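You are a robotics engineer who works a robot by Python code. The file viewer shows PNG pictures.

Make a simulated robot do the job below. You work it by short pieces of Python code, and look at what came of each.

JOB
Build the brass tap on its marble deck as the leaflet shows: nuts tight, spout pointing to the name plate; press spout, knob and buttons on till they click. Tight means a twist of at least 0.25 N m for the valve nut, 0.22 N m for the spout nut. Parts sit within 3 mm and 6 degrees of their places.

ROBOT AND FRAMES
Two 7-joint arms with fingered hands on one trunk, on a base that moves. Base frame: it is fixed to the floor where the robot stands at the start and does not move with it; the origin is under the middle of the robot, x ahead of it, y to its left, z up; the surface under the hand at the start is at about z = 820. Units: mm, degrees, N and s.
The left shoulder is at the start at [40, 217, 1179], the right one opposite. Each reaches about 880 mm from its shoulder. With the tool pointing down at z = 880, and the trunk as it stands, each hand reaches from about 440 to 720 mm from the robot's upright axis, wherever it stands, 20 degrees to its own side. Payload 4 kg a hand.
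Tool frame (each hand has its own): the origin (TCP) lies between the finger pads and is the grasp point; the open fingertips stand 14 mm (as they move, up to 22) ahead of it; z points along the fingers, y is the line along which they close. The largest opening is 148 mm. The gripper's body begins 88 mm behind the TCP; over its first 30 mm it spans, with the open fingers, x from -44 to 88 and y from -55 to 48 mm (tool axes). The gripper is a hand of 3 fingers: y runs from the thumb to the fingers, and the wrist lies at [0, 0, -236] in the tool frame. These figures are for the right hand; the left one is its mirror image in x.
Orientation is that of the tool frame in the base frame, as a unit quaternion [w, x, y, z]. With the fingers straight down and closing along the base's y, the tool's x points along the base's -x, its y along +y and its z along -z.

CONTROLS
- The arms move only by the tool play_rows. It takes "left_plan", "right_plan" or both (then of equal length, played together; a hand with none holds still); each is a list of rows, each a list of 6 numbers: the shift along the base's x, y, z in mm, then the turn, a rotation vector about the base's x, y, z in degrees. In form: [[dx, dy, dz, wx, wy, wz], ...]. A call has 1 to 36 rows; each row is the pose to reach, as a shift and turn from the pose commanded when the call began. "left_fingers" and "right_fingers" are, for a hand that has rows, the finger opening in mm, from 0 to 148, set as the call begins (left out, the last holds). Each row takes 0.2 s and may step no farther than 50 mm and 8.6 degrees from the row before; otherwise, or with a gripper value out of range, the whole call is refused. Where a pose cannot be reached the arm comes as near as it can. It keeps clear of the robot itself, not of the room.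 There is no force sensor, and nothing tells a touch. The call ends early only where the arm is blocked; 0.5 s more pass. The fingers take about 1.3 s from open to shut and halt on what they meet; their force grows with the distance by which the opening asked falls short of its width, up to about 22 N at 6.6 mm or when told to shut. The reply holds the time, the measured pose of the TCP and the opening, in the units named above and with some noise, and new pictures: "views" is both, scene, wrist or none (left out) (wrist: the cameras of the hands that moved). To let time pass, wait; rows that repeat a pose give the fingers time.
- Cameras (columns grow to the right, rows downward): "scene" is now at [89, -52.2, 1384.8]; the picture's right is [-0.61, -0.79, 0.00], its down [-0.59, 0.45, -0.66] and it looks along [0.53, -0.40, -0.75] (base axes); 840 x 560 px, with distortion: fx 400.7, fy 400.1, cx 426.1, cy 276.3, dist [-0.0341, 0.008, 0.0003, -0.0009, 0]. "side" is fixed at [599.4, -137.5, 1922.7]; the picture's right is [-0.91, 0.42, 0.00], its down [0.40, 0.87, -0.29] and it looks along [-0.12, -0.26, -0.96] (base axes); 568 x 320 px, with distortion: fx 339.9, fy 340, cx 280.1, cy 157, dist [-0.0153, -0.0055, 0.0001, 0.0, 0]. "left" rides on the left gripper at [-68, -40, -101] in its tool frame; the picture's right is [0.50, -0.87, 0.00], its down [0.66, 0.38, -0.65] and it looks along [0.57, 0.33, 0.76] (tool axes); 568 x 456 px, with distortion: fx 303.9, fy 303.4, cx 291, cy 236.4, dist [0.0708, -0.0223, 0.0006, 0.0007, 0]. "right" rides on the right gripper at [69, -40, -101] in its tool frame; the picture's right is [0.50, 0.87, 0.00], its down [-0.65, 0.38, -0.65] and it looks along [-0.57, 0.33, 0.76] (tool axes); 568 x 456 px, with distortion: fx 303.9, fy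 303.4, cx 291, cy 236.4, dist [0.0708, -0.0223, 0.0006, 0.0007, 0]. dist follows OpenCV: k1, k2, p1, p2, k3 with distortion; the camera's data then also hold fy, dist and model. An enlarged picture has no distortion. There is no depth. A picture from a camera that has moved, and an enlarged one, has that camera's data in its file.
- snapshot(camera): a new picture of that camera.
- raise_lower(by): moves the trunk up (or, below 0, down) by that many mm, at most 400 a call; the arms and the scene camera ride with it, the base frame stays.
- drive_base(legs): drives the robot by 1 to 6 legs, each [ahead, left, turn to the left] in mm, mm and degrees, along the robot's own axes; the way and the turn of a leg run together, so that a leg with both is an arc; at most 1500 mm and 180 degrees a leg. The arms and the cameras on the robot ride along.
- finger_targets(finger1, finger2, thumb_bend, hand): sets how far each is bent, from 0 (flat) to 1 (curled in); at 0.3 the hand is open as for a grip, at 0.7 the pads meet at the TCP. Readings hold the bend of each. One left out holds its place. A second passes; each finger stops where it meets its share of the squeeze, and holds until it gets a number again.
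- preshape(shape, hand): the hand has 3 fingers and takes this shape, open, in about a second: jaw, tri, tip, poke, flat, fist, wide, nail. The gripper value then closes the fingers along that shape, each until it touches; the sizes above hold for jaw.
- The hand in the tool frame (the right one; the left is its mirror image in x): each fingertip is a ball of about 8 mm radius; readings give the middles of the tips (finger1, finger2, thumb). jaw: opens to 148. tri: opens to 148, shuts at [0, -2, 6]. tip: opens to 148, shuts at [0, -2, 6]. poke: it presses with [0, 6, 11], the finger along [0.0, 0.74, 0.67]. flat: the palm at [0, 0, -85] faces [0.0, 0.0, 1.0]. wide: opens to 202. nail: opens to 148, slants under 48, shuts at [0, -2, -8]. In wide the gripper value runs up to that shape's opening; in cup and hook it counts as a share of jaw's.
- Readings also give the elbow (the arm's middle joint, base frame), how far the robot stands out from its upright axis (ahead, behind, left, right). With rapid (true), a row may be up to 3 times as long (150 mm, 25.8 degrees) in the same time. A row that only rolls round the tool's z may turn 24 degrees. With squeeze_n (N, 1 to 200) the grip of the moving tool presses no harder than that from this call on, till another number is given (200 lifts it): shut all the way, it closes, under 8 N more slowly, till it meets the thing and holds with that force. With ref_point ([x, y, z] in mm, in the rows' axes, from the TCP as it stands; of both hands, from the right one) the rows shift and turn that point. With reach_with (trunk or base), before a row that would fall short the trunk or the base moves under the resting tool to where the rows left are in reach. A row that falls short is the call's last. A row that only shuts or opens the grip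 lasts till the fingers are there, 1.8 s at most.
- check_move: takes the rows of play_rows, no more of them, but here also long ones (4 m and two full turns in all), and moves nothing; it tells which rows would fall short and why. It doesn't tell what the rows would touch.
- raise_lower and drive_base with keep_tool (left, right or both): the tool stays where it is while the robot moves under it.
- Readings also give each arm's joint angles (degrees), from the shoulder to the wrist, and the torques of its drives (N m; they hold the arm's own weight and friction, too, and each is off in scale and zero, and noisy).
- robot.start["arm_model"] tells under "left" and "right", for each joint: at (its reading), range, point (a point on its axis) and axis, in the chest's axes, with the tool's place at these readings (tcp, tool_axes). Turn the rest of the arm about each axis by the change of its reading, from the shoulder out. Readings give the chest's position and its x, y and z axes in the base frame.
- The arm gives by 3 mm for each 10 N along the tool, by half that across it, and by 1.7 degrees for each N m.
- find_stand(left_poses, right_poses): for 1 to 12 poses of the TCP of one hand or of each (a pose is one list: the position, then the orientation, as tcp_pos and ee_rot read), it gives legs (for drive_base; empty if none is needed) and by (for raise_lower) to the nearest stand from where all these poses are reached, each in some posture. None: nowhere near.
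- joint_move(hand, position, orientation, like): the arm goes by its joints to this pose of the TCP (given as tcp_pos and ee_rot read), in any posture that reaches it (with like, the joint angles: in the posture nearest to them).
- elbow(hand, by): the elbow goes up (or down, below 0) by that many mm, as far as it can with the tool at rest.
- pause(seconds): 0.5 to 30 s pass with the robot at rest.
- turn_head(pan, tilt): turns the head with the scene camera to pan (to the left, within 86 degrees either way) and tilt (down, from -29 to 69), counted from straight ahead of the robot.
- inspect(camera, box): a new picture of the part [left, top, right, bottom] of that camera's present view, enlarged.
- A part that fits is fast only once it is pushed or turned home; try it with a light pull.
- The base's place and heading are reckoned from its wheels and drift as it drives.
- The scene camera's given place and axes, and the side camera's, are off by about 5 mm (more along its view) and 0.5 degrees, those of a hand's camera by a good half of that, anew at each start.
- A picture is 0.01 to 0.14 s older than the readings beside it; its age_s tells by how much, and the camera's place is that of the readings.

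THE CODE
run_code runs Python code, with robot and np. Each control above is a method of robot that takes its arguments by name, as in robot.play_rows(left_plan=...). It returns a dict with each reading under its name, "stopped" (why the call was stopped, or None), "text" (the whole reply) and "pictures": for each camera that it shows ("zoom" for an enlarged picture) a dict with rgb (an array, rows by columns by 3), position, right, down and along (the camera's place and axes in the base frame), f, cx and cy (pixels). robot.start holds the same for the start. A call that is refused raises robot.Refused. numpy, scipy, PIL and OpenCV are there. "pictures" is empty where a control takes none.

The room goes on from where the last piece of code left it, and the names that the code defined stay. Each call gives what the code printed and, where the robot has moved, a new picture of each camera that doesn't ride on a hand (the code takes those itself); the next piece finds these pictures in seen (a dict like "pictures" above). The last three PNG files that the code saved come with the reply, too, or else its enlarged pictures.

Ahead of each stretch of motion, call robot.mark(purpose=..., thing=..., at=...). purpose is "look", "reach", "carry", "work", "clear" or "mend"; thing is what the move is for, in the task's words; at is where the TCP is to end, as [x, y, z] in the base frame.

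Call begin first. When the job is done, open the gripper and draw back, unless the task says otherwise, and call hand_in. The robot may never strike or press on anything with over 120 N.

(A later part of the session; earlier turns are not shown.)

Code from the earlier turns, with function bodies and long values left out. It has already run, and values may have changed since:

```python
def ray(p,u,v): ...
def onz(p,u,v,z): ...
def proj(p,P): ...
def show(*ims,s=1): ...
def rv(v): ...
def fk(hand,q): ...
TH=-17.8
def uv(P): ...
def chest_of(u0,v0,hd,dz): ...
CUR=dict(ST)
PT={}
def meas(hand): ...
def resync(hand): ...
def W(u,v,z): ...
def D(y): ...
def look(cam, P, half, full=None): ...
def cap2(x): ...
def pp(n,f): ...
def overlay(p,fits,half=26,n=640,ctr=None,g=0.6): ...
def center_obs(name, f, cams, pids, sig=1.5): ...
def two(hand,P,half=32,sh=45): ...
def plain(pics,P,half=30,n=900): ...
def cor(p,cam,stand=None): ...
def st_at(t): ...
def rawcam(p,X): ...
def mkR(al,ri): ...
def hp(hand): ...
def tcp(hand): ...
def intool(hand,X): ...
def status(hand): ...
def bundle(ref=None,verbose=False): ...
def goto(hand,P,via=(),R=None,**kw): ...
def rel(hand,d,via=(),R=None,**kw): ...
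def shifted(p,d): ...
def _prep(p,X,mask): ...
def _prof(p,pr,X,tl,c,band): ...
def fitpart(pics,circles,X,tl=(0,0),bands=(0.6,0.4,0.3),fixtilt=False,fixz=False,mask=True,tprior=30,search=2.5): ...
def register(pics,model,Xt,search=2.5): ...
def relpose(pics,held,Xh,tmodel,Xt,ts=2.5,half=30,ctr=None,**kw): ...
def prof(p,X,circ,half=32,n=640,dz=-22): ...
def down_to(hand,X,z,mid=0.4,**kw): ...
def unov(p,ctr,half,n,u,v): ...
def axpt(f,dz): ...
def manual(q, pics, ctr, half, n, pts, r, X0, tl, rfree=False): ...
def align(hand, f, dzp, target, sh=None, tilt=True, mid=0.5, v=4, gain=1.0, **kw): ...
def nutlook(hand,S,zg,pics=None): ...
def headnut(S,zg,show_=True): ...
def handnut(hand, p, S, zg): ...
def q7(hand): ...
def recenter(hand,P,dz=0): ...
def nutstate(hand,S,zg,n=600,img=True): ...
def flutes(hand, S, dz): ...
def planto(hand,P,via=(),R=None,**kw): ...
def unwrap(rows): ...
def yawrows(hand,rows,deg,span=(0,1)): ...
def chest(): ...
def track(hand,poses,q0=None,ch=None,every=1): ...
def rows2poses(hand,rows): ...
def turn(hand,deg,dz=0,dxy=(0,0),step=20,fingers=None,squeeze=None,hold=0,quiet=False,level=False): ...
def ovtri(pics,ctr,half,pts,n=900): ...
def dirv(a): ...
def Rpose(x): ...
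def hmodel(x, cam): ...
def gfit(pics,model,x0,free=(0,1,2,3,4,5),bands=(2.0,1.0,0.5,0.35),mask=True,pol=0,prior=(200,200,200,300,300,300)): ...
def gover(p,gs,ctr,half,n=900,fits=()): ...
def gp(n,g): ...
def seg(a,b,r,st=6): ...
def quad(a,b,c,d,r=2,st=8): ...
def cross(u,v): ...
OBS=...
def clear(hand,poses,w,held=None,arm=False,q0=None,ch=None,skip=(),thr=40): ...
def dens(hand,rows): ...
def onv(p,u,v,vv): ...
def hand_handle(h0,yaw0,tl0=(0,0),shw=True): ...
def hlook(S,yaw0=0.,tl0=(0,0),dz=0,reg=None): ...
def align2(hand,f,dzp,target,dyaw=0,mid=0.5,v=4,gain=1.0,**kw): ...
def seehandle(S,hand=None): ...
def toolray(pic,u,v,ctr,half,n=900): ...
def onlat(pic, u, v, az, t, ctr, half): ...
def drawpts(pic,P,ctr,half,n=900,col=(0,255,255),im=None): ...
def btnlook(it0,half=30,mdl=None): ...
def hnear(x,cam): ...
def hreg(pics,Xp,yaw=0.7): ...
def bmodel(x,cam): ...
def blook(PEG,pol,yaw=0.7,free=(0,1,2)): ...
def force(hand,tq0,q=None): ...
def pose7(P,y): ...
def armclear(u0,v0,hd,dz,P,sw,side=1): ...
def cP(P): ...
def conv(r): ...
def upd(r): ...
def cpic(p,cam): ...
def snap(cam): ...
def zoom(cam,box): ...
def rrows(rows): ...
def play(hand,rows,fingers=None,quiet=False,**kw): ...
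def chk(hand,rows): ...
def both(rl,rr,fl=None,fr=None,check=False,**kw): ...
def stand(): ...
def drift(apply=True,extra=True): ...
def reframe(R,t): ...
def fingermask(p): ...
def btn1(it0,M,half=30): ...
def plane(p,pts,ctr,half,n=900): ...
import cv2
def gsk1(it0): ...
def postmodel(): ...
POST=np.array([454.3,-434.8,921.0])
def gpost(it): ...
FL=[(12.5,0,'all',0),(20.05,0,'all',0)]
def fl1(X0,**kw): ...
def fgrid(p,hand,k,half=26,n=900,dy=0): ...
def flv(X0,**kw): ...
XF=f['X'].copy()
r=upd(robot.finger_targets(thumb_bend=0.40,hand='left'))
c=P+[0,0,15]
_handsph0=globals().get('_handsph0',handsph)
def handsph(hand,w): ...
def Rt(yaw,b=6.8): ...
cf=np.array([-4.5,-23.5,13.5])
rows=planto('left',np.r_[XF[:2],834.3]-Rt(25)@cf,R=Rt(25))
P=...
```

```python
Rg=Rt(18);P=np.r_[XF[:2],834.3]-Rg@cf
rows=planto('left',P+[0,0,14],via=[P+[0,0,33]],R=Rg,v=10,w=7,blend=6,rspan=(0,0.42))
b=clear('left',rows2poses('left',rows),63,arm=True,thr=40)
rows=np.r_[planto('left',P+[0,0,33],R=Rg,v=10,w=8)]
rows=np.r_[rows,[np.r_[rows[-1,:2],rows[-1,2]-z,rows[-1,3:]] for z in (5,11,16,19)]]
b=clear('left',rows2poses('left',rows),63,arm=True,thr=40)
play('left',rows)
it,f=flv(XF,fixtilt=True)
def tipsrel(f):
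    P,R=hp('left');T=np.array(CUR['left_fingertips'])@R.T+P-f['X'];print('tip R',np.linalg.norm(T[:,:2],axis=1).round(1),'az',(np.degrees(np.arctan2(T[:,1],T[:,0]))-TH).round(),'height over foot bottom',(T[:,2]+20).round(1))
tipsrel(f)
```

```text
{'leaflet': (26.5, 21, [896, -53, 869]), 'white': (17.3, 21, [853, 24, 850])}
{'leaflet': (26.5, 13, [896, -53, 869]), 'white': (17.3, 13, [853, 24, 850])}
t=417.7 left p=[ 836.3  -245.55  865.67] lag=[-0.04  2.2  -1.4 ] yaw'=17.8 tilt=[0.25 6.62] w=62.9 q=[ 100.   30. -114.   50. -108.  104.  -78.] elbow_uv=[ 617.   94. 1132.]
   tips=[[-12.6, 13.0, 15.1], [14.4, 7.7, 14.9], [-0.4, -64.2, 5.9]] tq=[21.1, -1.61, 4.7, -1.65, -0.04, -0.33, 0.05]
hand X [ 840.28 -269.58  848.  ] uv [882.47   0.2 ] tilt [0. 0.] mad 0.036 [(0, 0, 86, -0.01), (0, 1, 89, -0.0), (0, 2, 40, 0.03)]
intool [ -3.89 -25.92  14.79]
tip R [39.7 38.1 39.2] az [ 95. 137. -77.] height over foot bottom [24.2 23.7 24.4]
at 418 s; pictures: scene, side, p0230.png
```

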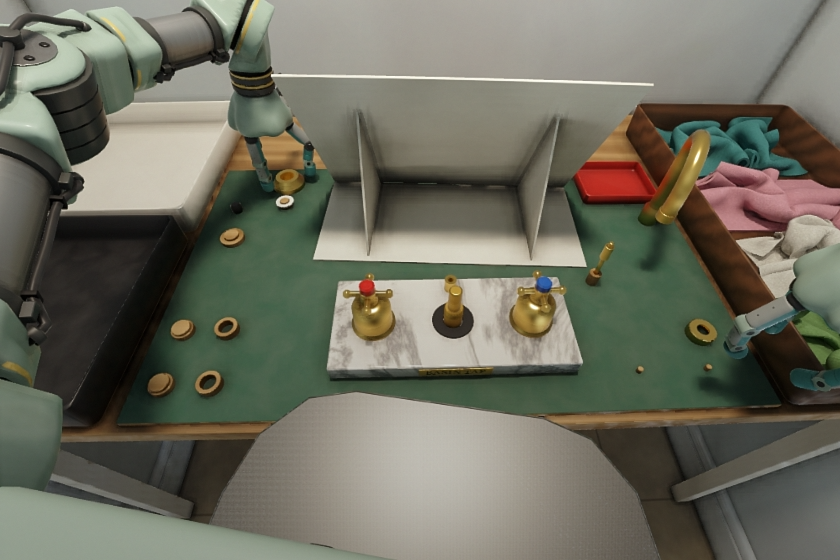

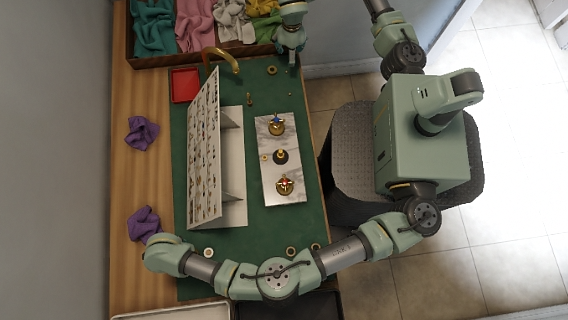

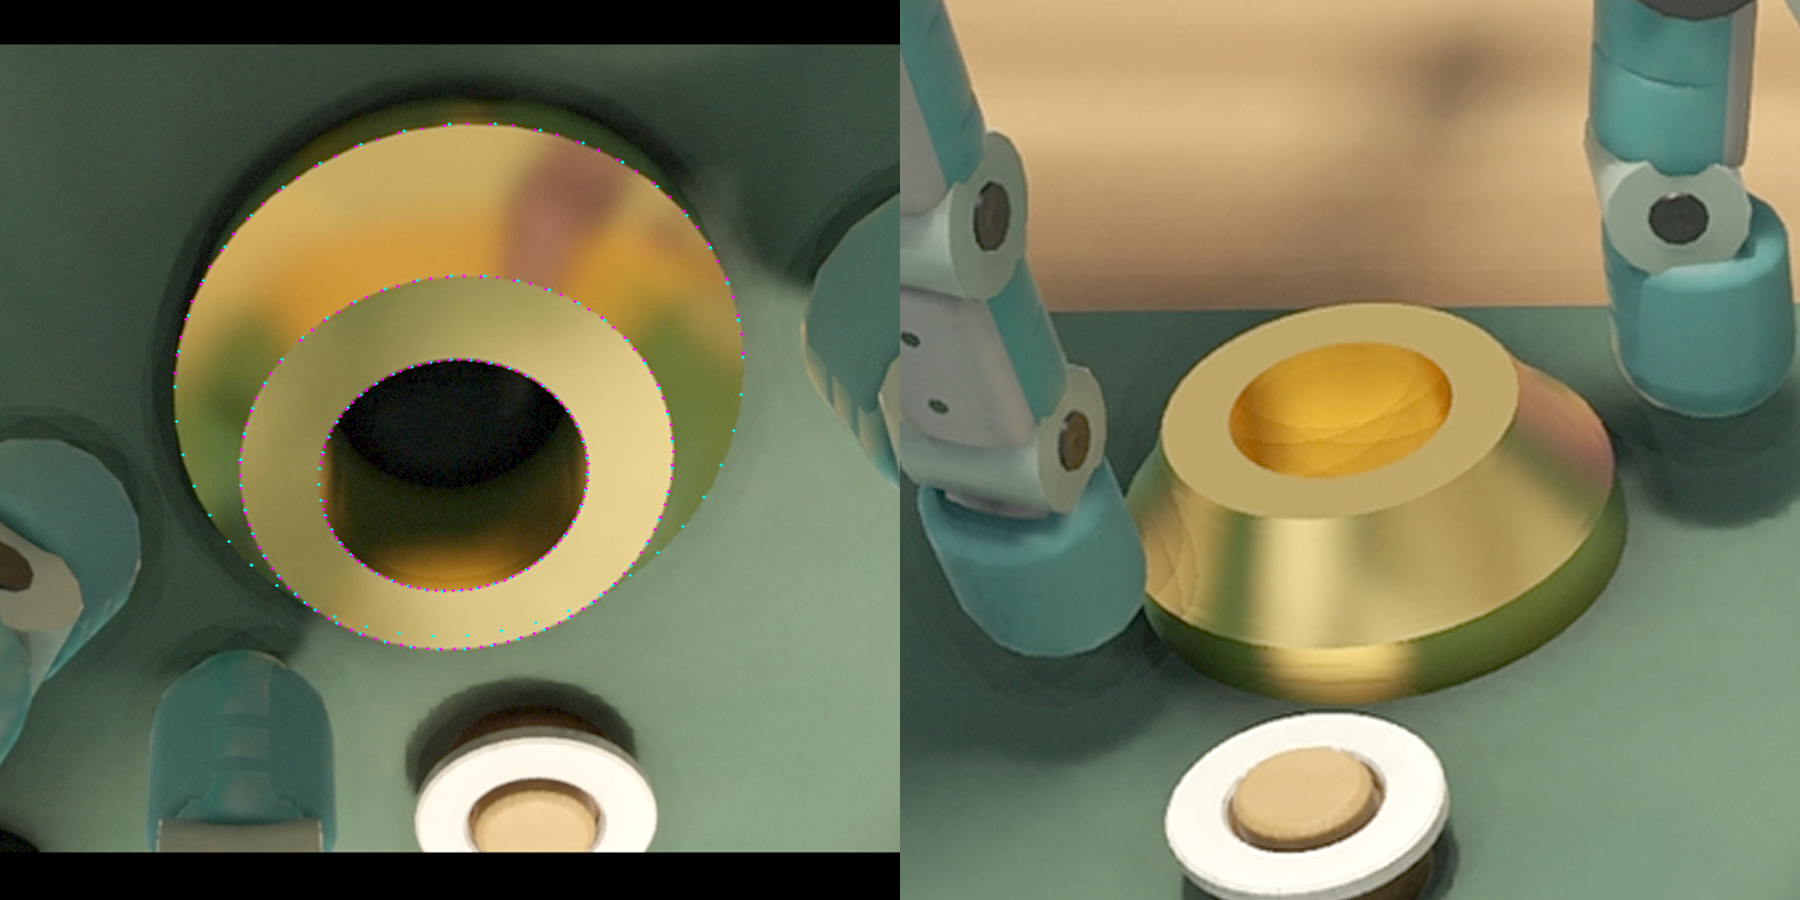

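```python
tq0=np.array(CUR['left_joint torques']);s=dirv(-80)*1.0
play('left',[[s[0],s[1],-z,0,0,0] for z in (3,7,11,14,16.5)])
print('F',force('left',tq0))
it,f,a=fl1(f['X'],fixtilt=True);tipsrel(f)
r=upd(robot.finger_targets(thumb_bend=0.52,hand='left'));status('left');print(CUR['left_bend'],'F',force('left',tq0))
it,f=flv(f['X'],search=4);tipsrel(f)
```

```text
t=419.0 left p=[ 837.13 -248.32  853.28] lag=[-0.41  1.59  2.8 ] yaw'=17.9 tilt=[0.35 6.55] w=62.9 q=[  98.   30. -114.   49. -108.  102.  -77.] elbow_uv=[ 619.   92. 1125.]
   tips=[[-12.6, 13.0, 15.1], [14.4, 7.7, 14.9], [-0.4, -64.2, 5.9]] tq=[17.11, -1.37, 3.14, -1.04, -0.02, -0.51, 0.08]
F [-0.72 -0.08  7.47]
hand X [ 841.71 -270.75  847.98] uv [884.18  -0.48] tilt [0. 0.] mad 0.039 [(0, 0, 81, -0.01), (0, 1, 89, -0.01), (0, 2, 30, 0.03)]
intool [ -4.51 -22.9    2.73]
tip R [38.  37.  40.9] az [ 96. 139. -78.] height over foot bottom [11.9 11.3 12.1]
t=420.1 left p=[ 836.79 -250.25  853.13] lag=[-0.21 -1.11  4.3 ] yaw'=17.8 tilt=[0.4  6.21] w=49.6 q=[  98.   30. -113.   50. -108.  102.  -77.] elbow_uv=[ 618.   91. 1125.]
   tips=[[-14.7, 19.6, 15.7], [16.3, 13.3, 15.4], [-0.1, -43.2, 7.8]] tq=[16.4, 1.16, 2.02, -1.25, -0.56, -0.22, 0.14]
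[0.58, 0.58, 0.41] F [-0.14 -3.9   7.7 ]
hand X [ 843.2  -268.86  845.05] uv [885.03   1.78] tilt [-3.47 -3.7 ] mad 0.114 [(0, 0, 30, 0.06), (0, 1, 33, -0.0), (0, 2, 6, 0.1)]
intool [ -6.36 -19.38   6.06]
tip R [40.7 40.4 24.3] az [ 96. 142. -87.] height over foot bottom [14.7 14.1 15.6]
at 420 s; pictures: scene, side, p0231.png
```

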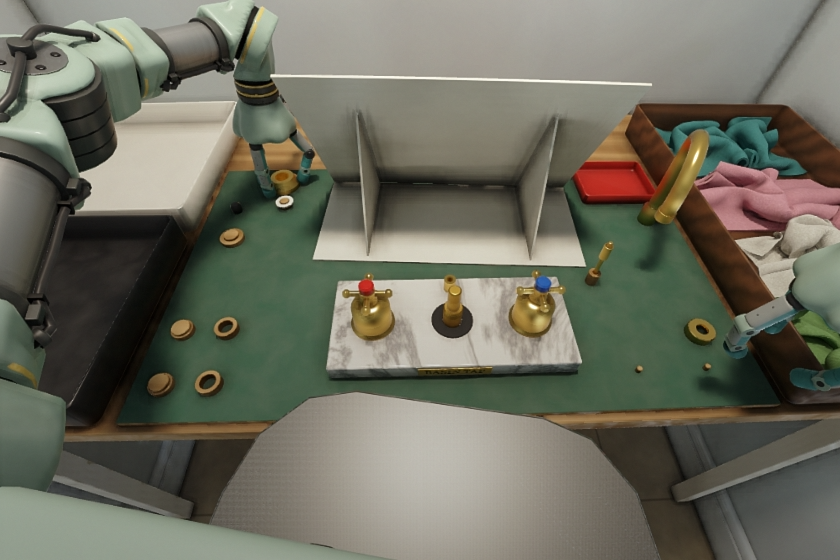

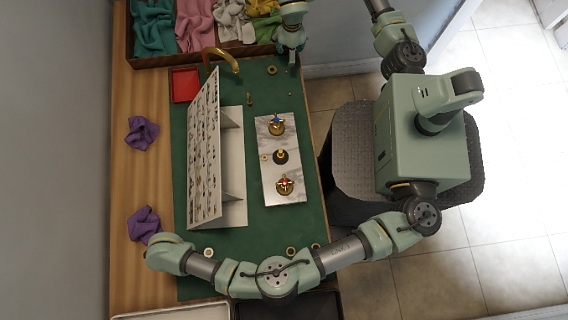

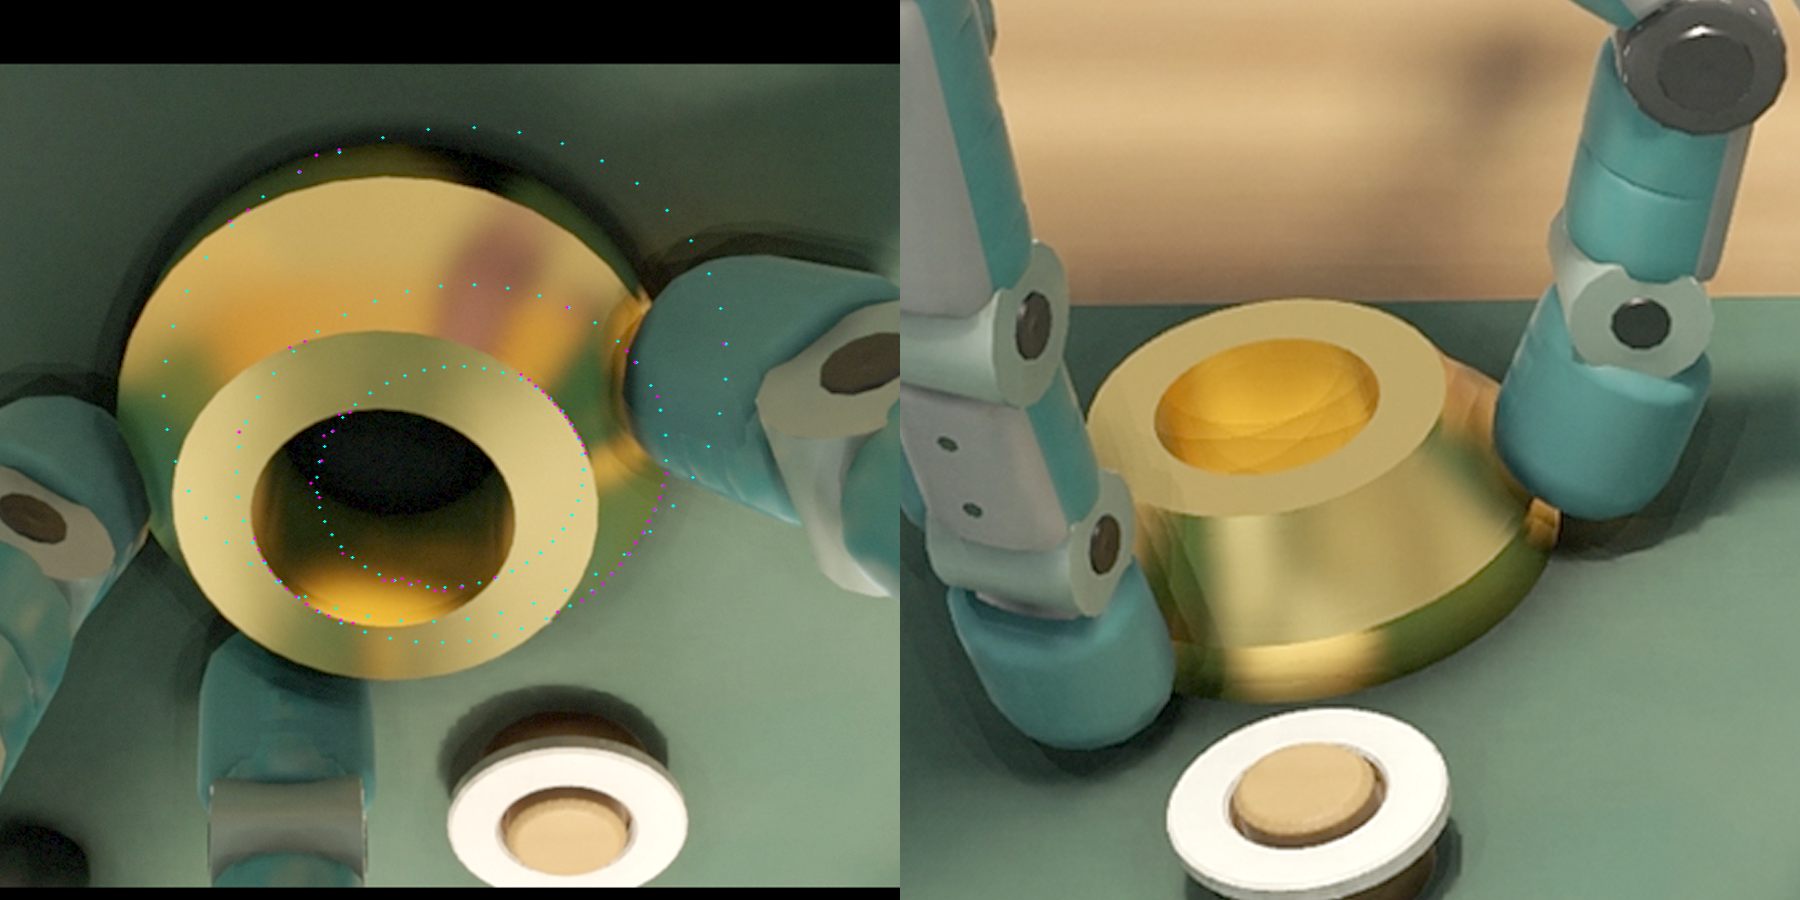

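```python
P,R=hp('left');it,f,a=fl1(P+R@np.array([-3,-12,3.5]),search=4);tipsrel(f);it0=it.copy()
play('left',[[0,0,z,0,0,0] for z in (1.5,3,4.5,6,7.5,9,10.5)])
print('F',force('left',tq0),CUR['left_bend'])
P,R=hp('left');it,f=flv(P+R@it0-[0,0,2],search=4);tipsrel(f)
```

```text
hand X [ 843.41 -261.91  847.56] uv [883.1    8.45] tilt [-0.16 -0.  ] mad 0.037 [(0, 0, 90, 0.0), (0, 1, 83, 0.0), (0, 2, 25, -0.06)]
intool [ -6.59 -12.21   4.32]
tip R [33.9 35.  31.1] az [ 94. 148. -84.] height over foot bottom [12.2 11.6 13.1]
t=422.0 left p=[ 836.98 -248.37  860.51] lag=[-0.61  0.19  1.4 ] yaw'=17.8 tilt=[0.23 6.51] w=39.7 q=[ 100.   30. -114.   50. -108.  103.  -77.] elbow_uv=[ 617.   91. 1128.]
   tips=[[-14.9, 17.9, 15.2], [16.5, 10.6, 15.4], [0.3, -33.7, 6.6]] tq=[19.76, -0.87, 3.45, -2.04, -0.4, -0.3, 0.02]
F [-0.3  -2.16  2.27] [0.59, 0.59, 0.4]
hand X [ 844.44 -256.37  846.98] uv [882.39  14.04] tilt [-0.09 -0.  ] mad 0.038 [(0, 0, 89, -0.0), (0, 1, 76, -0.0), (0, 2, 31, -0.01)]
intool [-7.4  -9.49 12.56]
tip R [28.5 31.3 25.9] az [ 93. 157. -90.] height over foot bottom [20.5 19.4 23.1]
at 422 s; pictures: scene, side, p0232.png
```

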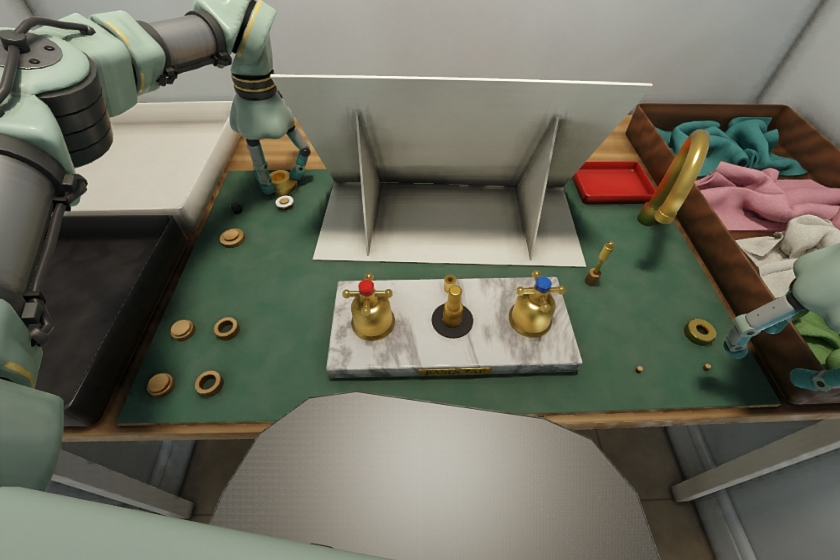

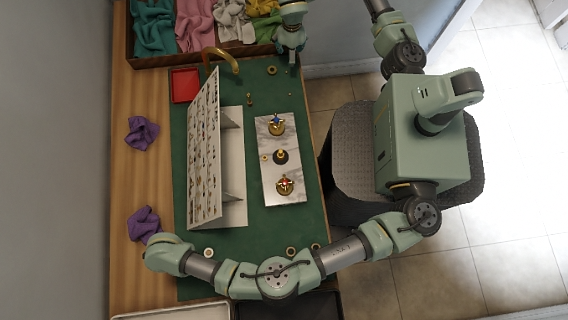

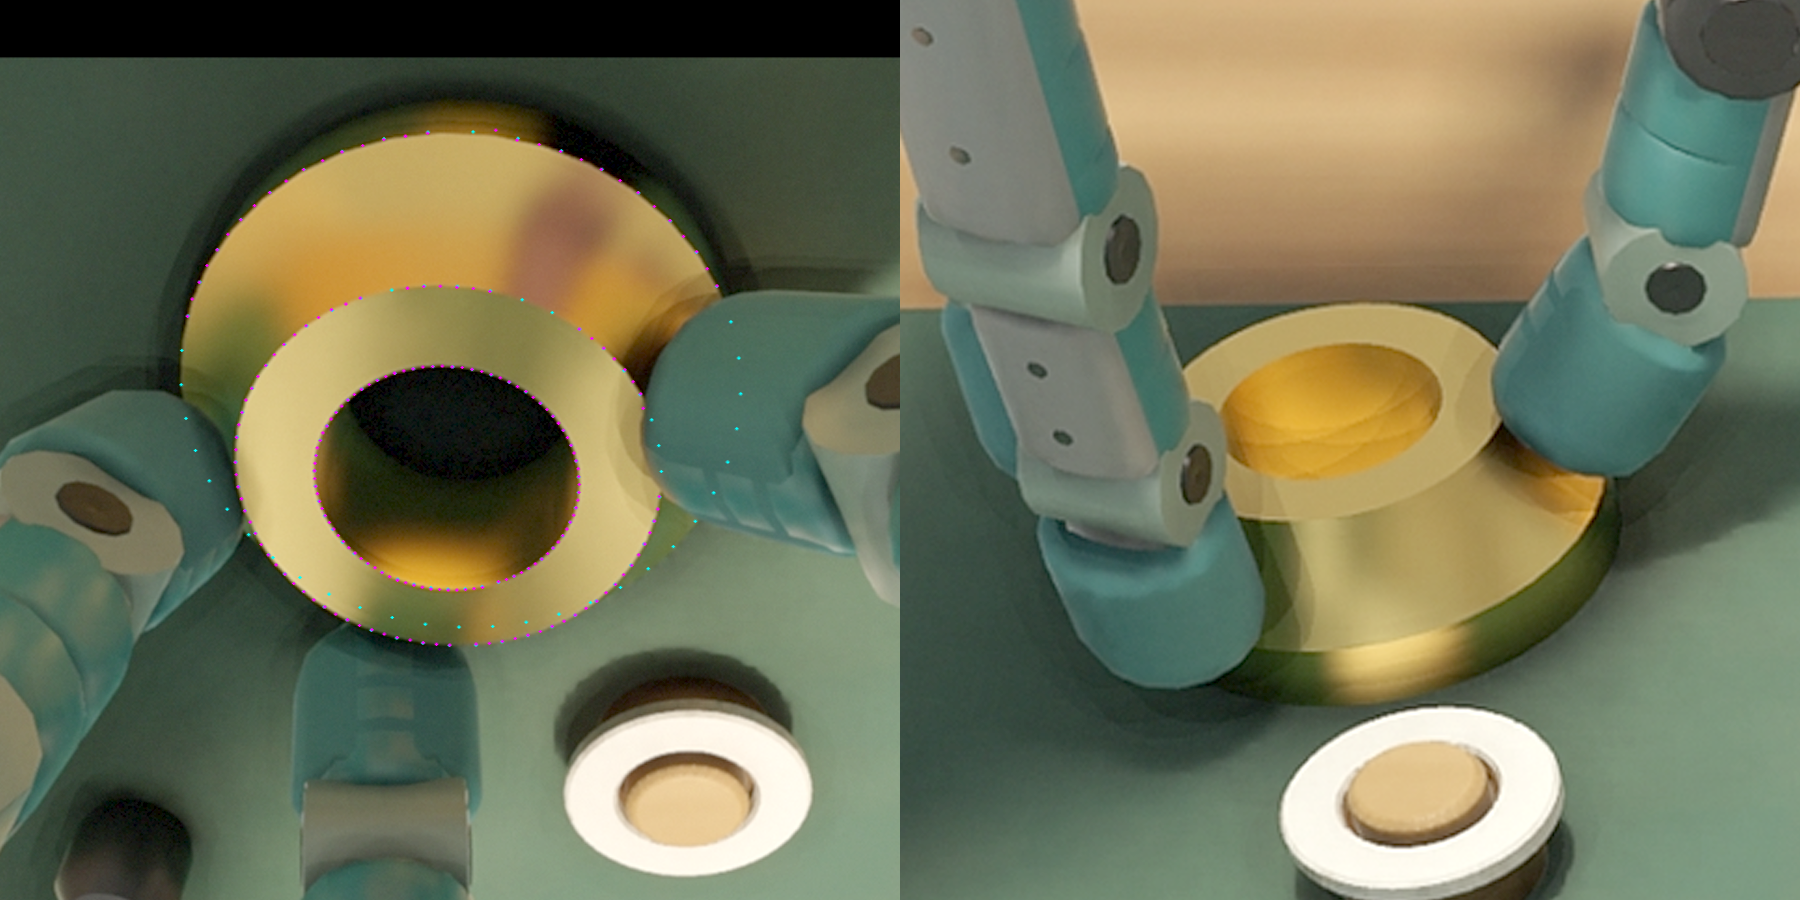

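```python
XF=f['X'].copy()
ims=[]
for c,h in ((W(462,-20,825),18),(W(573,24,832),30),(W(746,65,832),30)):
    p=cor(look('scene',c,h*1.2),'scene');ims.append(overlay(p,[],ctr=c,half=h,n=640))
    if h==18: pm=p;cm=c
show(np.hstack(ims))
print(pm['position'],uv(pm['position']))
```

```text
[ 203.33 -308.41 1294.61] [ 287.88 -231.49 1294.61]
at 422 s; pictures: p0233.png
```

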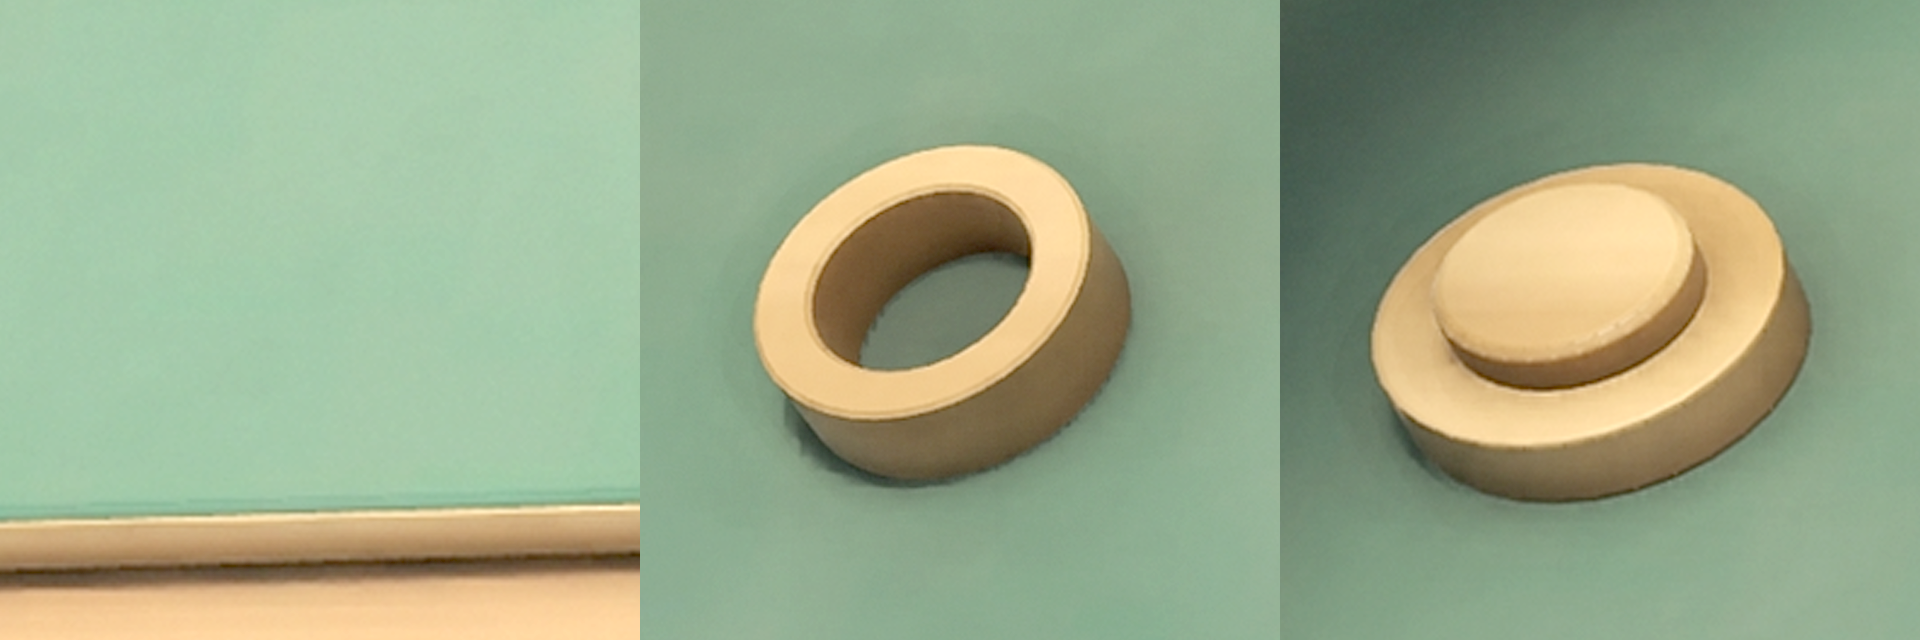

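```python
E=onz(pm,*unov(pm,cm,18,640,320,496),826.4);print('front edge',uv(E))
for y in (513,562):
    o,d=ray(pm,*unov(pm,cm,18,640,320,y));ou,du=uv(o),uv(d);s=(uv(E)[0]-ou[0])/du[0];print(y,ou+du*s)
c=W(940,10,826);pf=cor(look('scene',c,70),'scene');pl=cor(look('left',c,70),'left')
pts=[W(u_,v_,826.4) for u_ in (920,930,940,950,960) for v_ in (-40,0,40)]
def dots(p,c,half,n,pts):
    im=overlay(p,[],ctr=c,half=half,n=n);c0=proj(p,c);sc=p['f']/((c-p['position'])@p['along']);k=n/2/(half*sc)
    for q in pts: cv2.circle(im,tuple(int(v) for v in np.round((proj(p,q)-c0)*k+n/2)),3,(255,0,0),-1)
    return im
show(np.hstack([dots(pf,c,65,900,pts),dots(pl,c,65,900,pts)]))
o,Rc=chest();q=np.array(CUR['left_joint angles']);pts_=fk('left',q)[2]@Rc.T+o;print('shoulder',uv(pts_[1]),'wrist',uv(pts_[5]),np.linalg.norm(pts_[5]-pts_[1]))
```

```text
front edge [451.62 -23.2  826.4 ]
513 [451.62 -22.25 823.7 ]
562 [451.62 -19.45 815.78]
shoulder [ 266.98   -7.75 1088.79] wrist [ 876.94   -5.03 1097.76] 610.0387196753804
at 422 s; pictures: p0234.png
```

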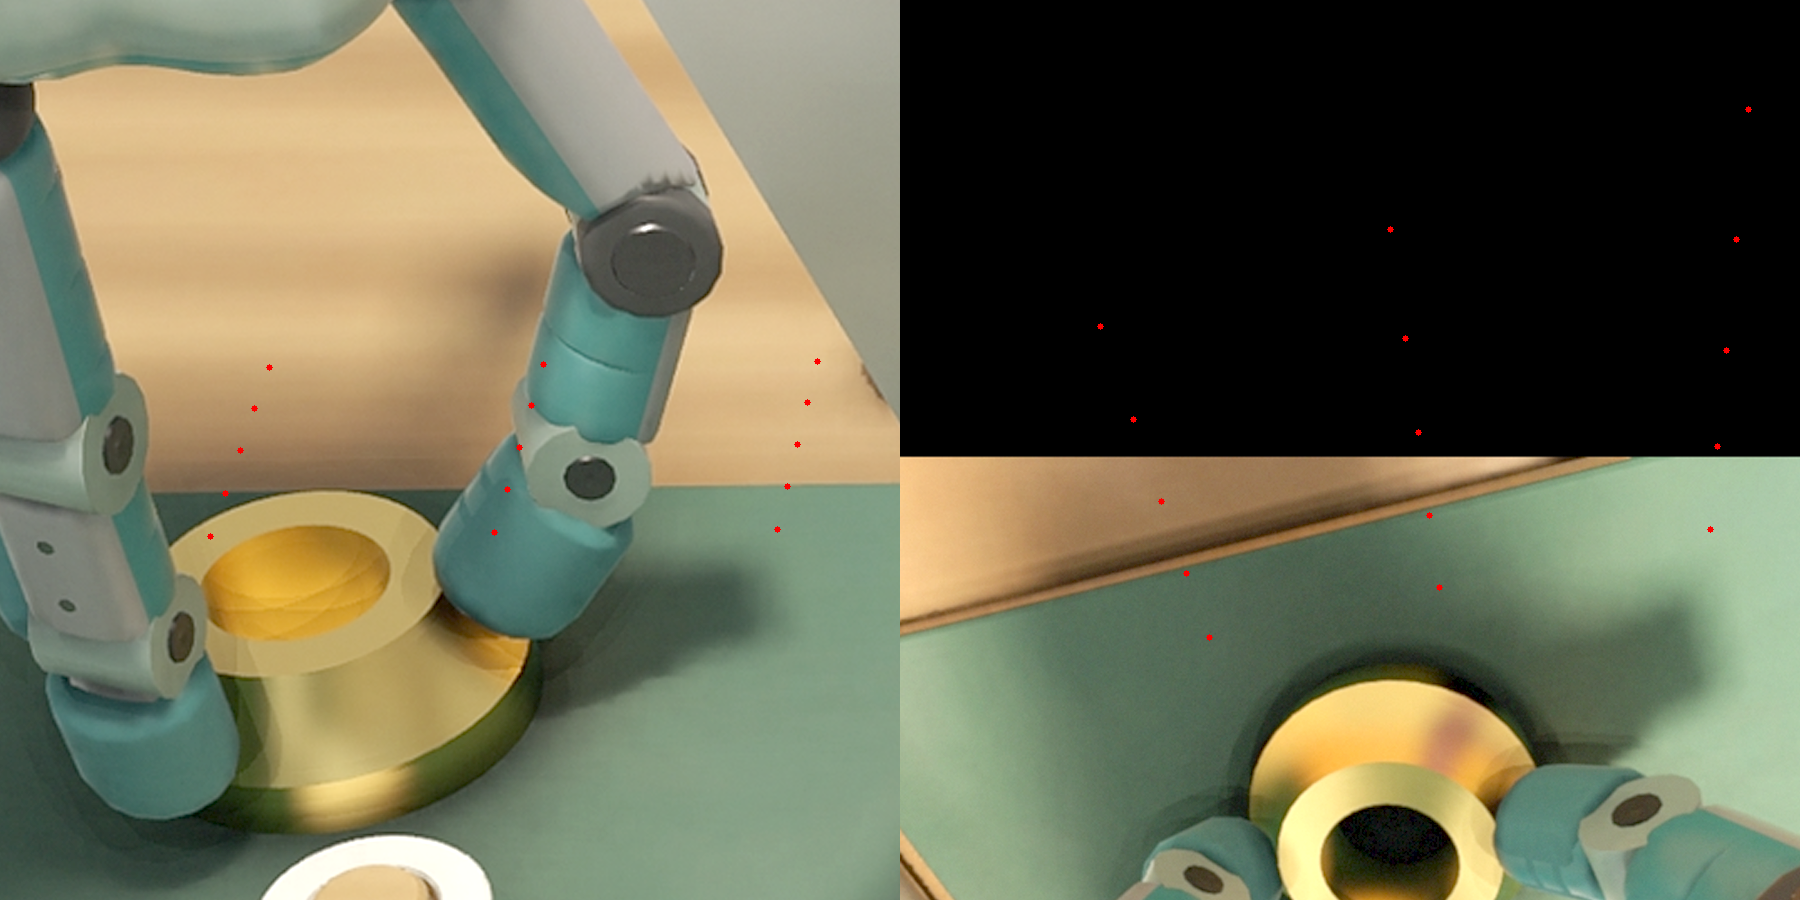

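```python
FT=np.array([[-12.6,13,15.1],[14.4,7.7,14.9]])
def edgepose(yw,tl,ufin=942.5,h=4.5):
    R=Rt(yw,tl);T=uv((FT@R.T).T.T[0]),uv((FT@R.T)[1]);T=np.array(T);th=uv(R@np.array([0,-75,6.]))
    P=np.array([ufin-T[:,0].min(),0,826.5+h-T[:,2].mean()]);xf=uv(XF)
    # put the thumb's line through the flange centre
    ey=uv(R[:,1]);s=(xf[0]-P[0])/ey[0];P[1]=xf[1]-s*ey[1]
    return W(*P),R,T+P,th+P
x,y,h=CUR['robot x, y, heading'];u0,v0=uv([x,y,0])[:2]
for yw in (252,258):
  P,R,T,th=edgepose(yw,-4.5);print(yw,uv(P),T.round(1),th.round(1))
  for hd in (-28,-31,-34):
    ch=chest_of(u0,v0,hd,-91);q=np.array(CUR['left_joint angles']);q[6]=150
    q=track('left',[(P+[0,0,35],R),(P,R)],q0=q,ch=ch);pts_=fk('left',q)[2];print('   dist',np.linalg.norm(pts_[5]-pts_[1]))
ch=chest_of(u0,v0,-31,-91)
q=track('left',[(W(860,50,900),Rt(230,-4.5)),(W(700,50,950),Rt(200,-4.5)),(W(566,-60,970),Rt(170,-4.5)),(W(566,-276,970),Rt(150,-4.5)),(W(566,-276,880),Rt(150,-4.5))],q0=q,ch=ch)
track('right',[meas('right')],ch=ch)
```

```text
252 [935.19  -3.12 846.77] [[942.5 -18.7 830.7]
 [945.8   8.6 831.3]] [863.6  20.1 846.7]
0 [935.  -3. 882.] [ 101.   46. -116.   38. -106.  109.  144.] 0.0 elbow [ 679.   48. 1129.]
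1 [935.  -3. 847.] [  97.   46. -114.   39. -105.  105.  147.] 0.0 elbow [ 681.   49. 1110.]
   dist 627.5616638465684
0 [935.  -3. 882.] [ 103.   52. -117.   44. -107.  109.  147.] 0.0 elbow [ 682.   60. 1132.]
1 [935.  -3. 847.] [  99.   52. -115.   44. -106.  104.  150.] 0.0 elbow [ 684.   61. 1113.]
   dist 619.1303438535853
0 [935.  -3. 882.] [ 106.   58. -118.   49. -109.  109.  149.] 0.0 elbow [ 685.   69. 1133.]
1 [935.  -3. 847.] [ 101.   58. -116.   49. -107.  104.  152.] 0.0 elbow [ 687.   70. 1115.]
   dist 611.2387794756327
258 [933.6    3.16 846.77] [[942.5 -11.6 830.7]
 [943.   15.9 831.3]] [860.   18.8 846.7]
0 [934.   3. 882.] [ 101.   47. -116.   38. -107.  110.  150.] 0.0 elbow [ 678.   54. 1129.]
1 [934.   3. 847.] [  97.   47. -114.   39. -105.  105.  152.] 0.0 elbow [ 679.   55. 1109.]
   dist 626.9315416990759
0 [934.   3. 882.] [ 104.   53. -117.   44. -108.  109.  153.] 0.0 elbow [ 681.   66. 1131.]
1 [934.   3. 847.] [  99.   53. -115.   45. -106.  104.  155.] 0.0 elbow [ 682.   66. 1113.]
   dist 618.60543331003
0 [934.   3. 882.] [ 106.   59. -117.   49. -109.  109.  155.] 0.0 elbow [ 683.   75. 1132.]
1 [934.   3. 847.] [ 101.   59. -115.   49. -107.  104.  157.] 0.0 elbow [ 685.   75. 1114.]
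   dist 610.8276640142294
0 [860.  50. 900.] [ 117.   70. -120.   75. -118.  113.  137.] 0.0 elbow [ 626.  168. 1141.]
1 [700.  50. 950.] [ 130.   89. -111.  117. -139.  145.  113.] 0.0 elbow [ 550.  248. 1100.]
2 [566. -60. 970.] [ 127.   74. -101.  141. -108.  128.  133.] 20.8 elbow [ 601.  193. 1160.]
3 [ 566. -276.  970.] [ 111.   35.  -92.  127. -106.  113.  145.] 0.0 elbow [ 682.  -42. 1203.]
4 [ 566. -276.  880.] [ 101.   35.  -97.  131. -117.  107.  153.] 0.0 elbow [ 697.  -52. 1143.]
0 [ 486. -625.  912.] [  97.   43.  -89.  108. -121.  114.   30.] 0.0 elbow [ 242. -760. 1126.]
at 422 s; pictures: none, as the robot has not moved
```

```python
P,R,T,th=edgepose(254,-3.5)
robot.mark(purpose='mend',thing='brass flange',at=[float(x) for x in P])
upd(robot.finger_targets(thumb_bend=0.42,hand='left'))
goto('left',W(880,45,886),via=[tcp('left')+[0,0,20]],R=D(30),v=14,w=6,blend=8,rspan=(0.3,1))
b=clear('left',[(tcp('left'),D(a_)) for a_ in range(30,260,10)],63,arm=True,thr=50)
if min(v[0] for v in b.values())>8:
    turn('left',224,step=23)
    r=upd(robot.drive_base(legs=[[0,0,-20]],keep_tool='both'));print(r['stopped']);resync('left');resync('right');stand()
    r=upd(robot.turn_head(pan=40,tilt=47));status('left');status('right')
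```

```text
t=424.7 left p=[ 852.48 -224.77  886.33] lag=[-1.    2.24  0.75] yaw'=30.2 tilt=[ 0.18 -0.07] w=57.9 q=[ 101.   35. -111.   48. -106.  103.  -71.] elbow_uv=[ 607.  121. 1137.]
   tips=[[-12.9, 11.4, 13.7], [12.1, 7.1, 14.3], [0.4, -59.4, 6.5]] tq=[20.61, -2.05, 4.6, -1.41, 0.05, -0.18, 0.02]
{'white': (41.4, 15, [865, 33, 871]), 'knob': (24.8, 22, [819, 69, 878])}
t=427.5 left p=[ 854.23 -227.1   884.44] lag=[-1.21  1.74  0.45] yaw'=-105.9 tilt=[-0.45 -0.15] w=57.9 q=[  96.   35.  -96.   47. -121.  111.  150.] elbow_uv=[ 610.  119. 1114.]
   tips=[[-12.9, 11.4, 13.7], [12.1, 7.1, 14.3], [0.4, -59.4, 6.5]] tq=[20.46, -0.48, 4.58, -0.1, -0.08, -0.14, 0.09]
None
stand [ 187.5 -212.7] -30.3 chest z 1088 L [882.  42. 884.] R [ 483. -625.  913.]
t=432.4 left p=[ 854.15 -229.94  884.88] lag=[ 0.   0.1 -0.1] yaw'=-106.7 tilt=[-0.2  -0.28] w=57.9 q=[  99.   71.  -96.   74. -125.  114.  159.] elbow_uv=[ 629.  168. 1106.]
   tips=[[-12.9, 11.4, 13.7], [12.1, 7.1, 14.3], [0.4, -59.4, 6.5]] tq=[12.64, -2.75, 6.2, 0.27, -0.01, -0.21, 0.07]
t=432.4 right p=[ 268.06 -743.14  911.43] lag=[ 0.4 -0.3 -0.1] yaw'=56.1 tilt=[0.1  0.16] w=52.5 q=[  98.   44.  -89.  110. -121.  115.   32.] elbow_uv=[ 236. -764. 1127.]
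   tips=[[29.9, 17.7, 5.9], [-31.7, 16.0, 6.5], [0.0, -34.9, 6.3]] tq=[23.07, -0.49, 5.59, -0.93, -0.03, -0.02, -0.04]
at 432 s; pictures: scene, side
```

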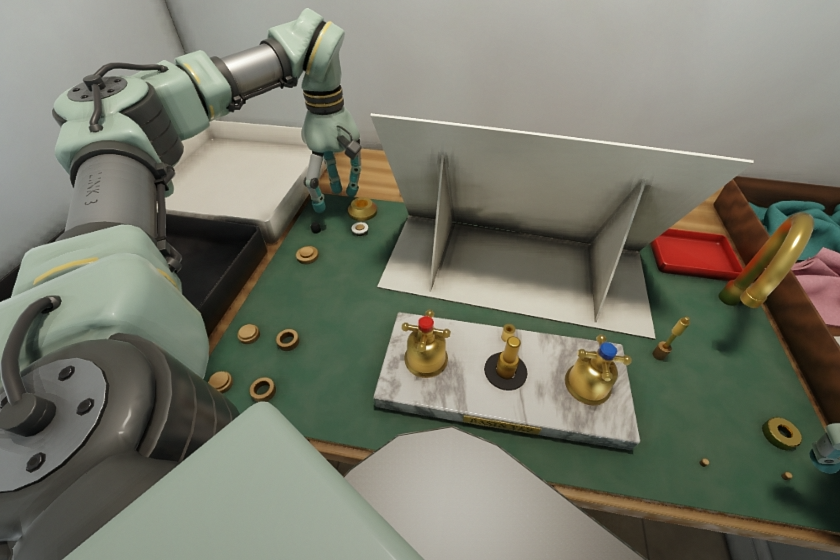

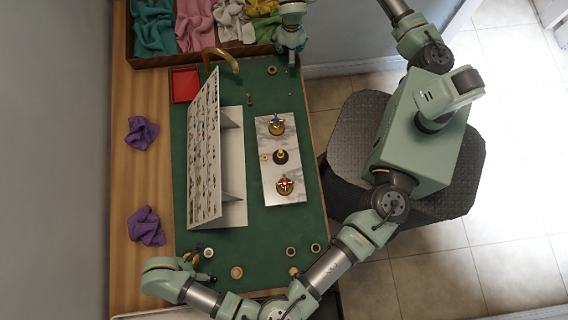

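```python
Rd,td=drift()
pics,raw=two('left',XF-[0,0,8],half=70,sh=70)
fs=[fitpart([p_],FL,XF,fixtilt=True,fixz=True,search=9) for p_ in pics]
for f_ in fs: pp('flange',f_)
print('pred',Rd.T@(XF-td))
pts=[W(u_,v_,826.4) for u_ in (920,930,940) for v_ in (-40,0,40)]
show(np.hstack([dots(p_,XF-[0,0,8],65,900,pts) for p_ in pics]))
```

```text
[ 1.76 -1.04  0.  ] 0.11
[ 0.12 -1.37  0.  ] 0.14
snut [-1.36 -0.76  0.  ] 0.04
white [ 0.43 -3.18  0.  ] 0.01
turn 0.29 res [[0.9, 0.4], [0.2, -0.2], [-0.2, -0.0], [-0.9, -0.2]]
flange X [ 843.57 -259.74  846.98] uv [882.59  10.57] tilt [0. 0.] mad 0.157 [(0, 0, 23, 0.01), (0, 1, 28, -0.06)]
flange X [ 845.67 -265.28  846.98] uv [886.28   5.94] tilt [0. 0.] mad 0.035 [(0, 0, 90, 0.0), (0, 1, 69, -0.06)]
pred [ 845.76 -259.66  846.98]
at 432 s; pictures: p0235.png, p0236.png
```

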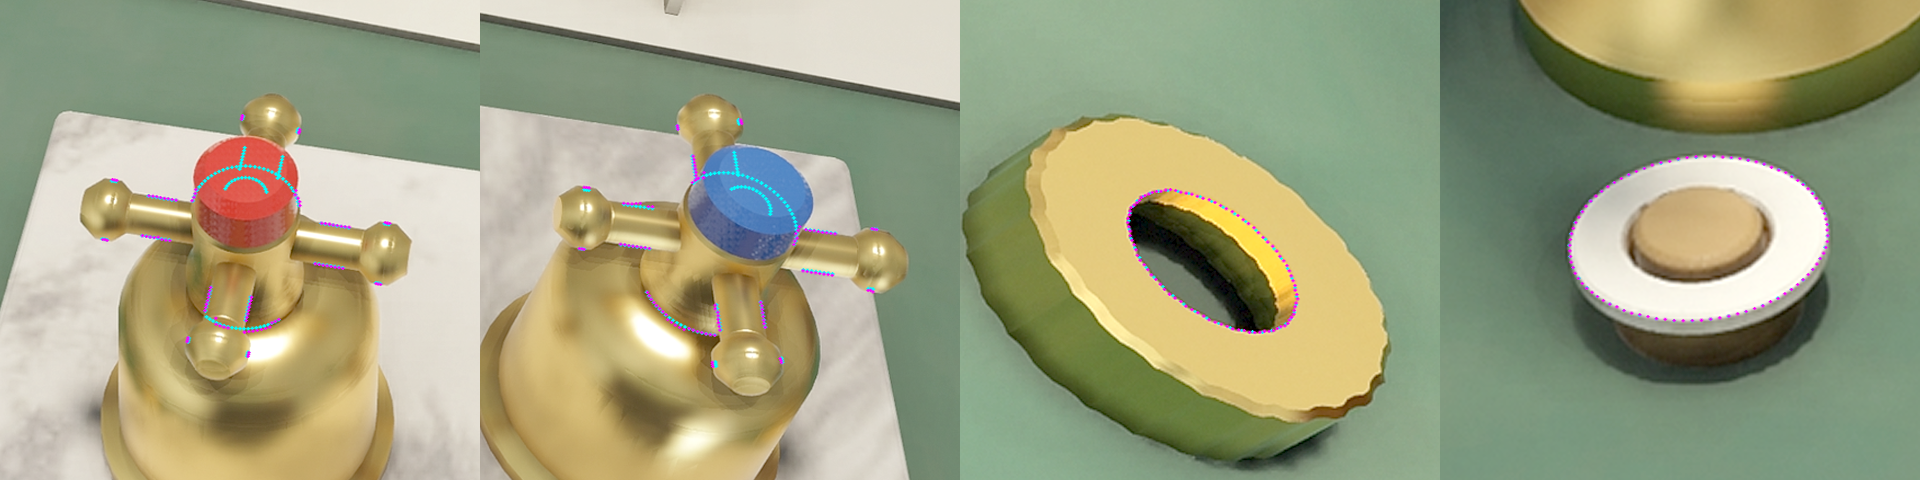

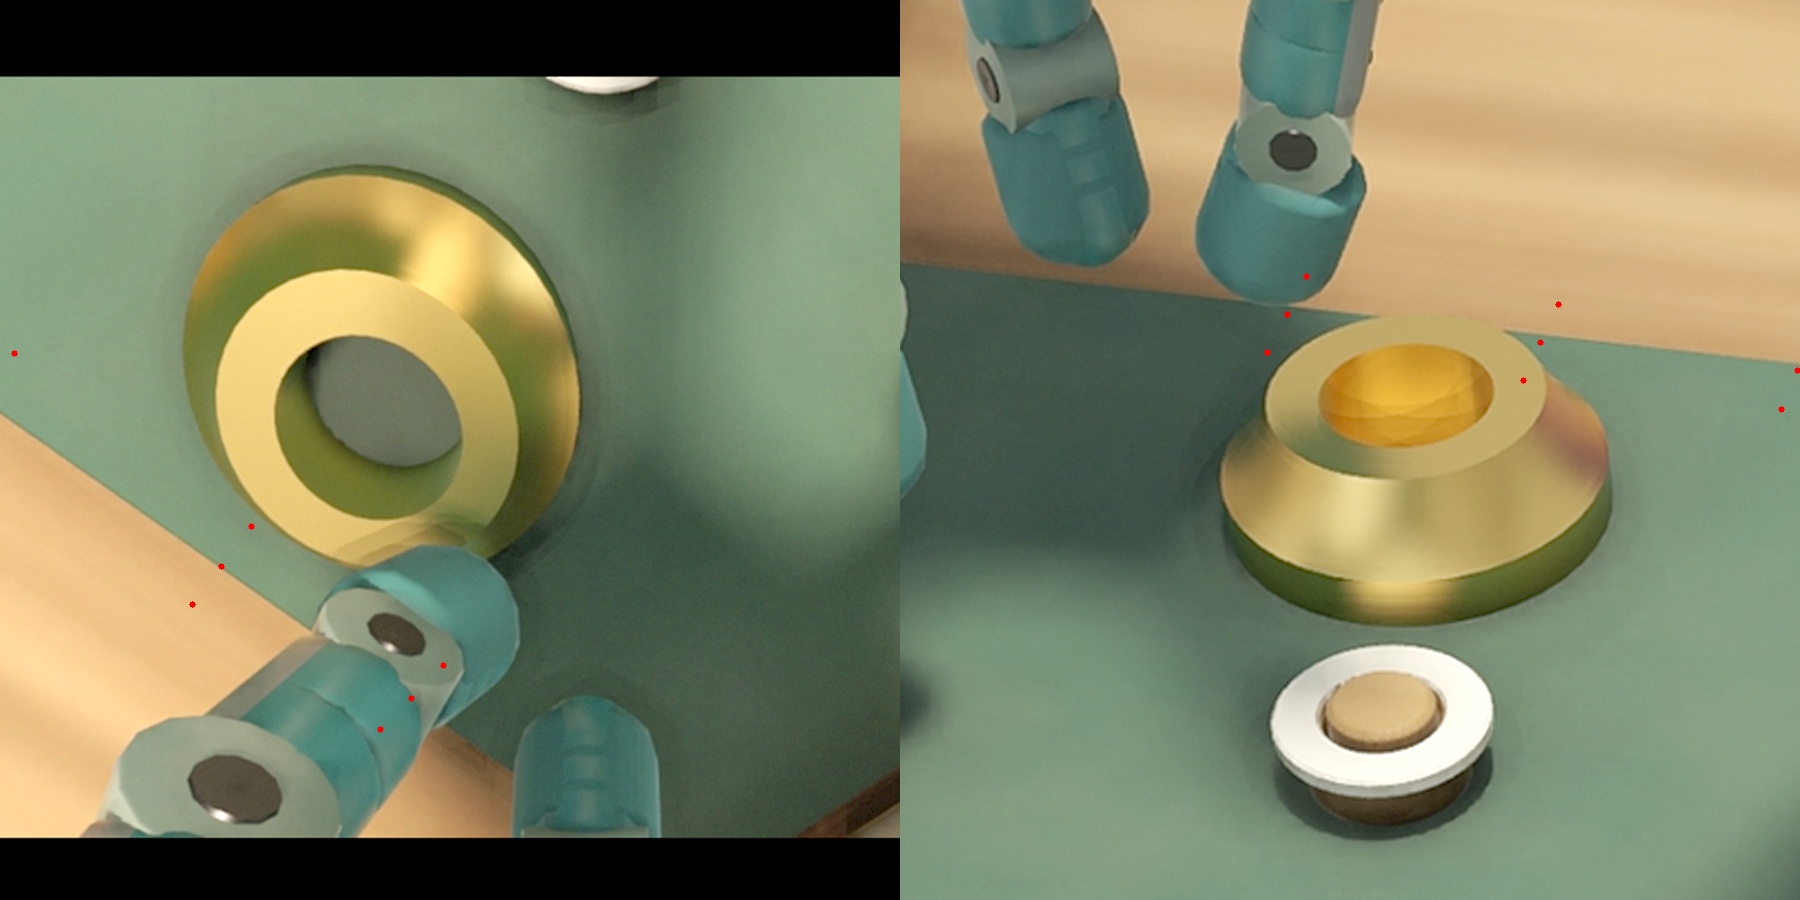

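```python
f=fitpart([pics[0]],FL,fs[1]['X'],fixtilt=True,fixz=True,search=4);pp('hand',f);XF=f['X'].copy()
FT=np.array(CUR['left_fingertips'][:2])
P,R,T,th=edgepose(254,-3.5,ufin=942,h=4.0);print(uv(P),T,th)
rows=planto('left',P+[0,0,26],via=[P+W(-12,8,38)],R=R,v=16,blend=12)
b=clear('left',rows2poses('left',rows),95,arm=True,thr=50);chk('left',rows)
b=clear('left',[(P+[0,0,z],R) for z in (0,10,20)],95,arm=True,thr=50)
```

```text
hand X [ 843.55 -267.4   846.98] uv [884.91   3.27] tilt [0. 0.] mad 0.015 [(0, 0, 90, -0.01), (0, 1, 76, -0.01)]
[935.42 -11.21 845.04] [[942.   -26.52 830.67]
 [944.73  -1.29 830.33]] [863.11   9.52 843.63]
{'leaflet': (35.8, 2, [846, -34, 989]), 'white': (21.4, 7, [841, 16, 868]), 'knob': (27.0, 0, [793, 66, 876])}
8 every row is in reach
{'leaflet': (33.3, 0, [884, -67, 952]), 'white': (2.2, 0, [842, 16, 843]), 'knob': (46.0, 0, [840, 17, 850])}
at 432 s; pictures: scene, side
```

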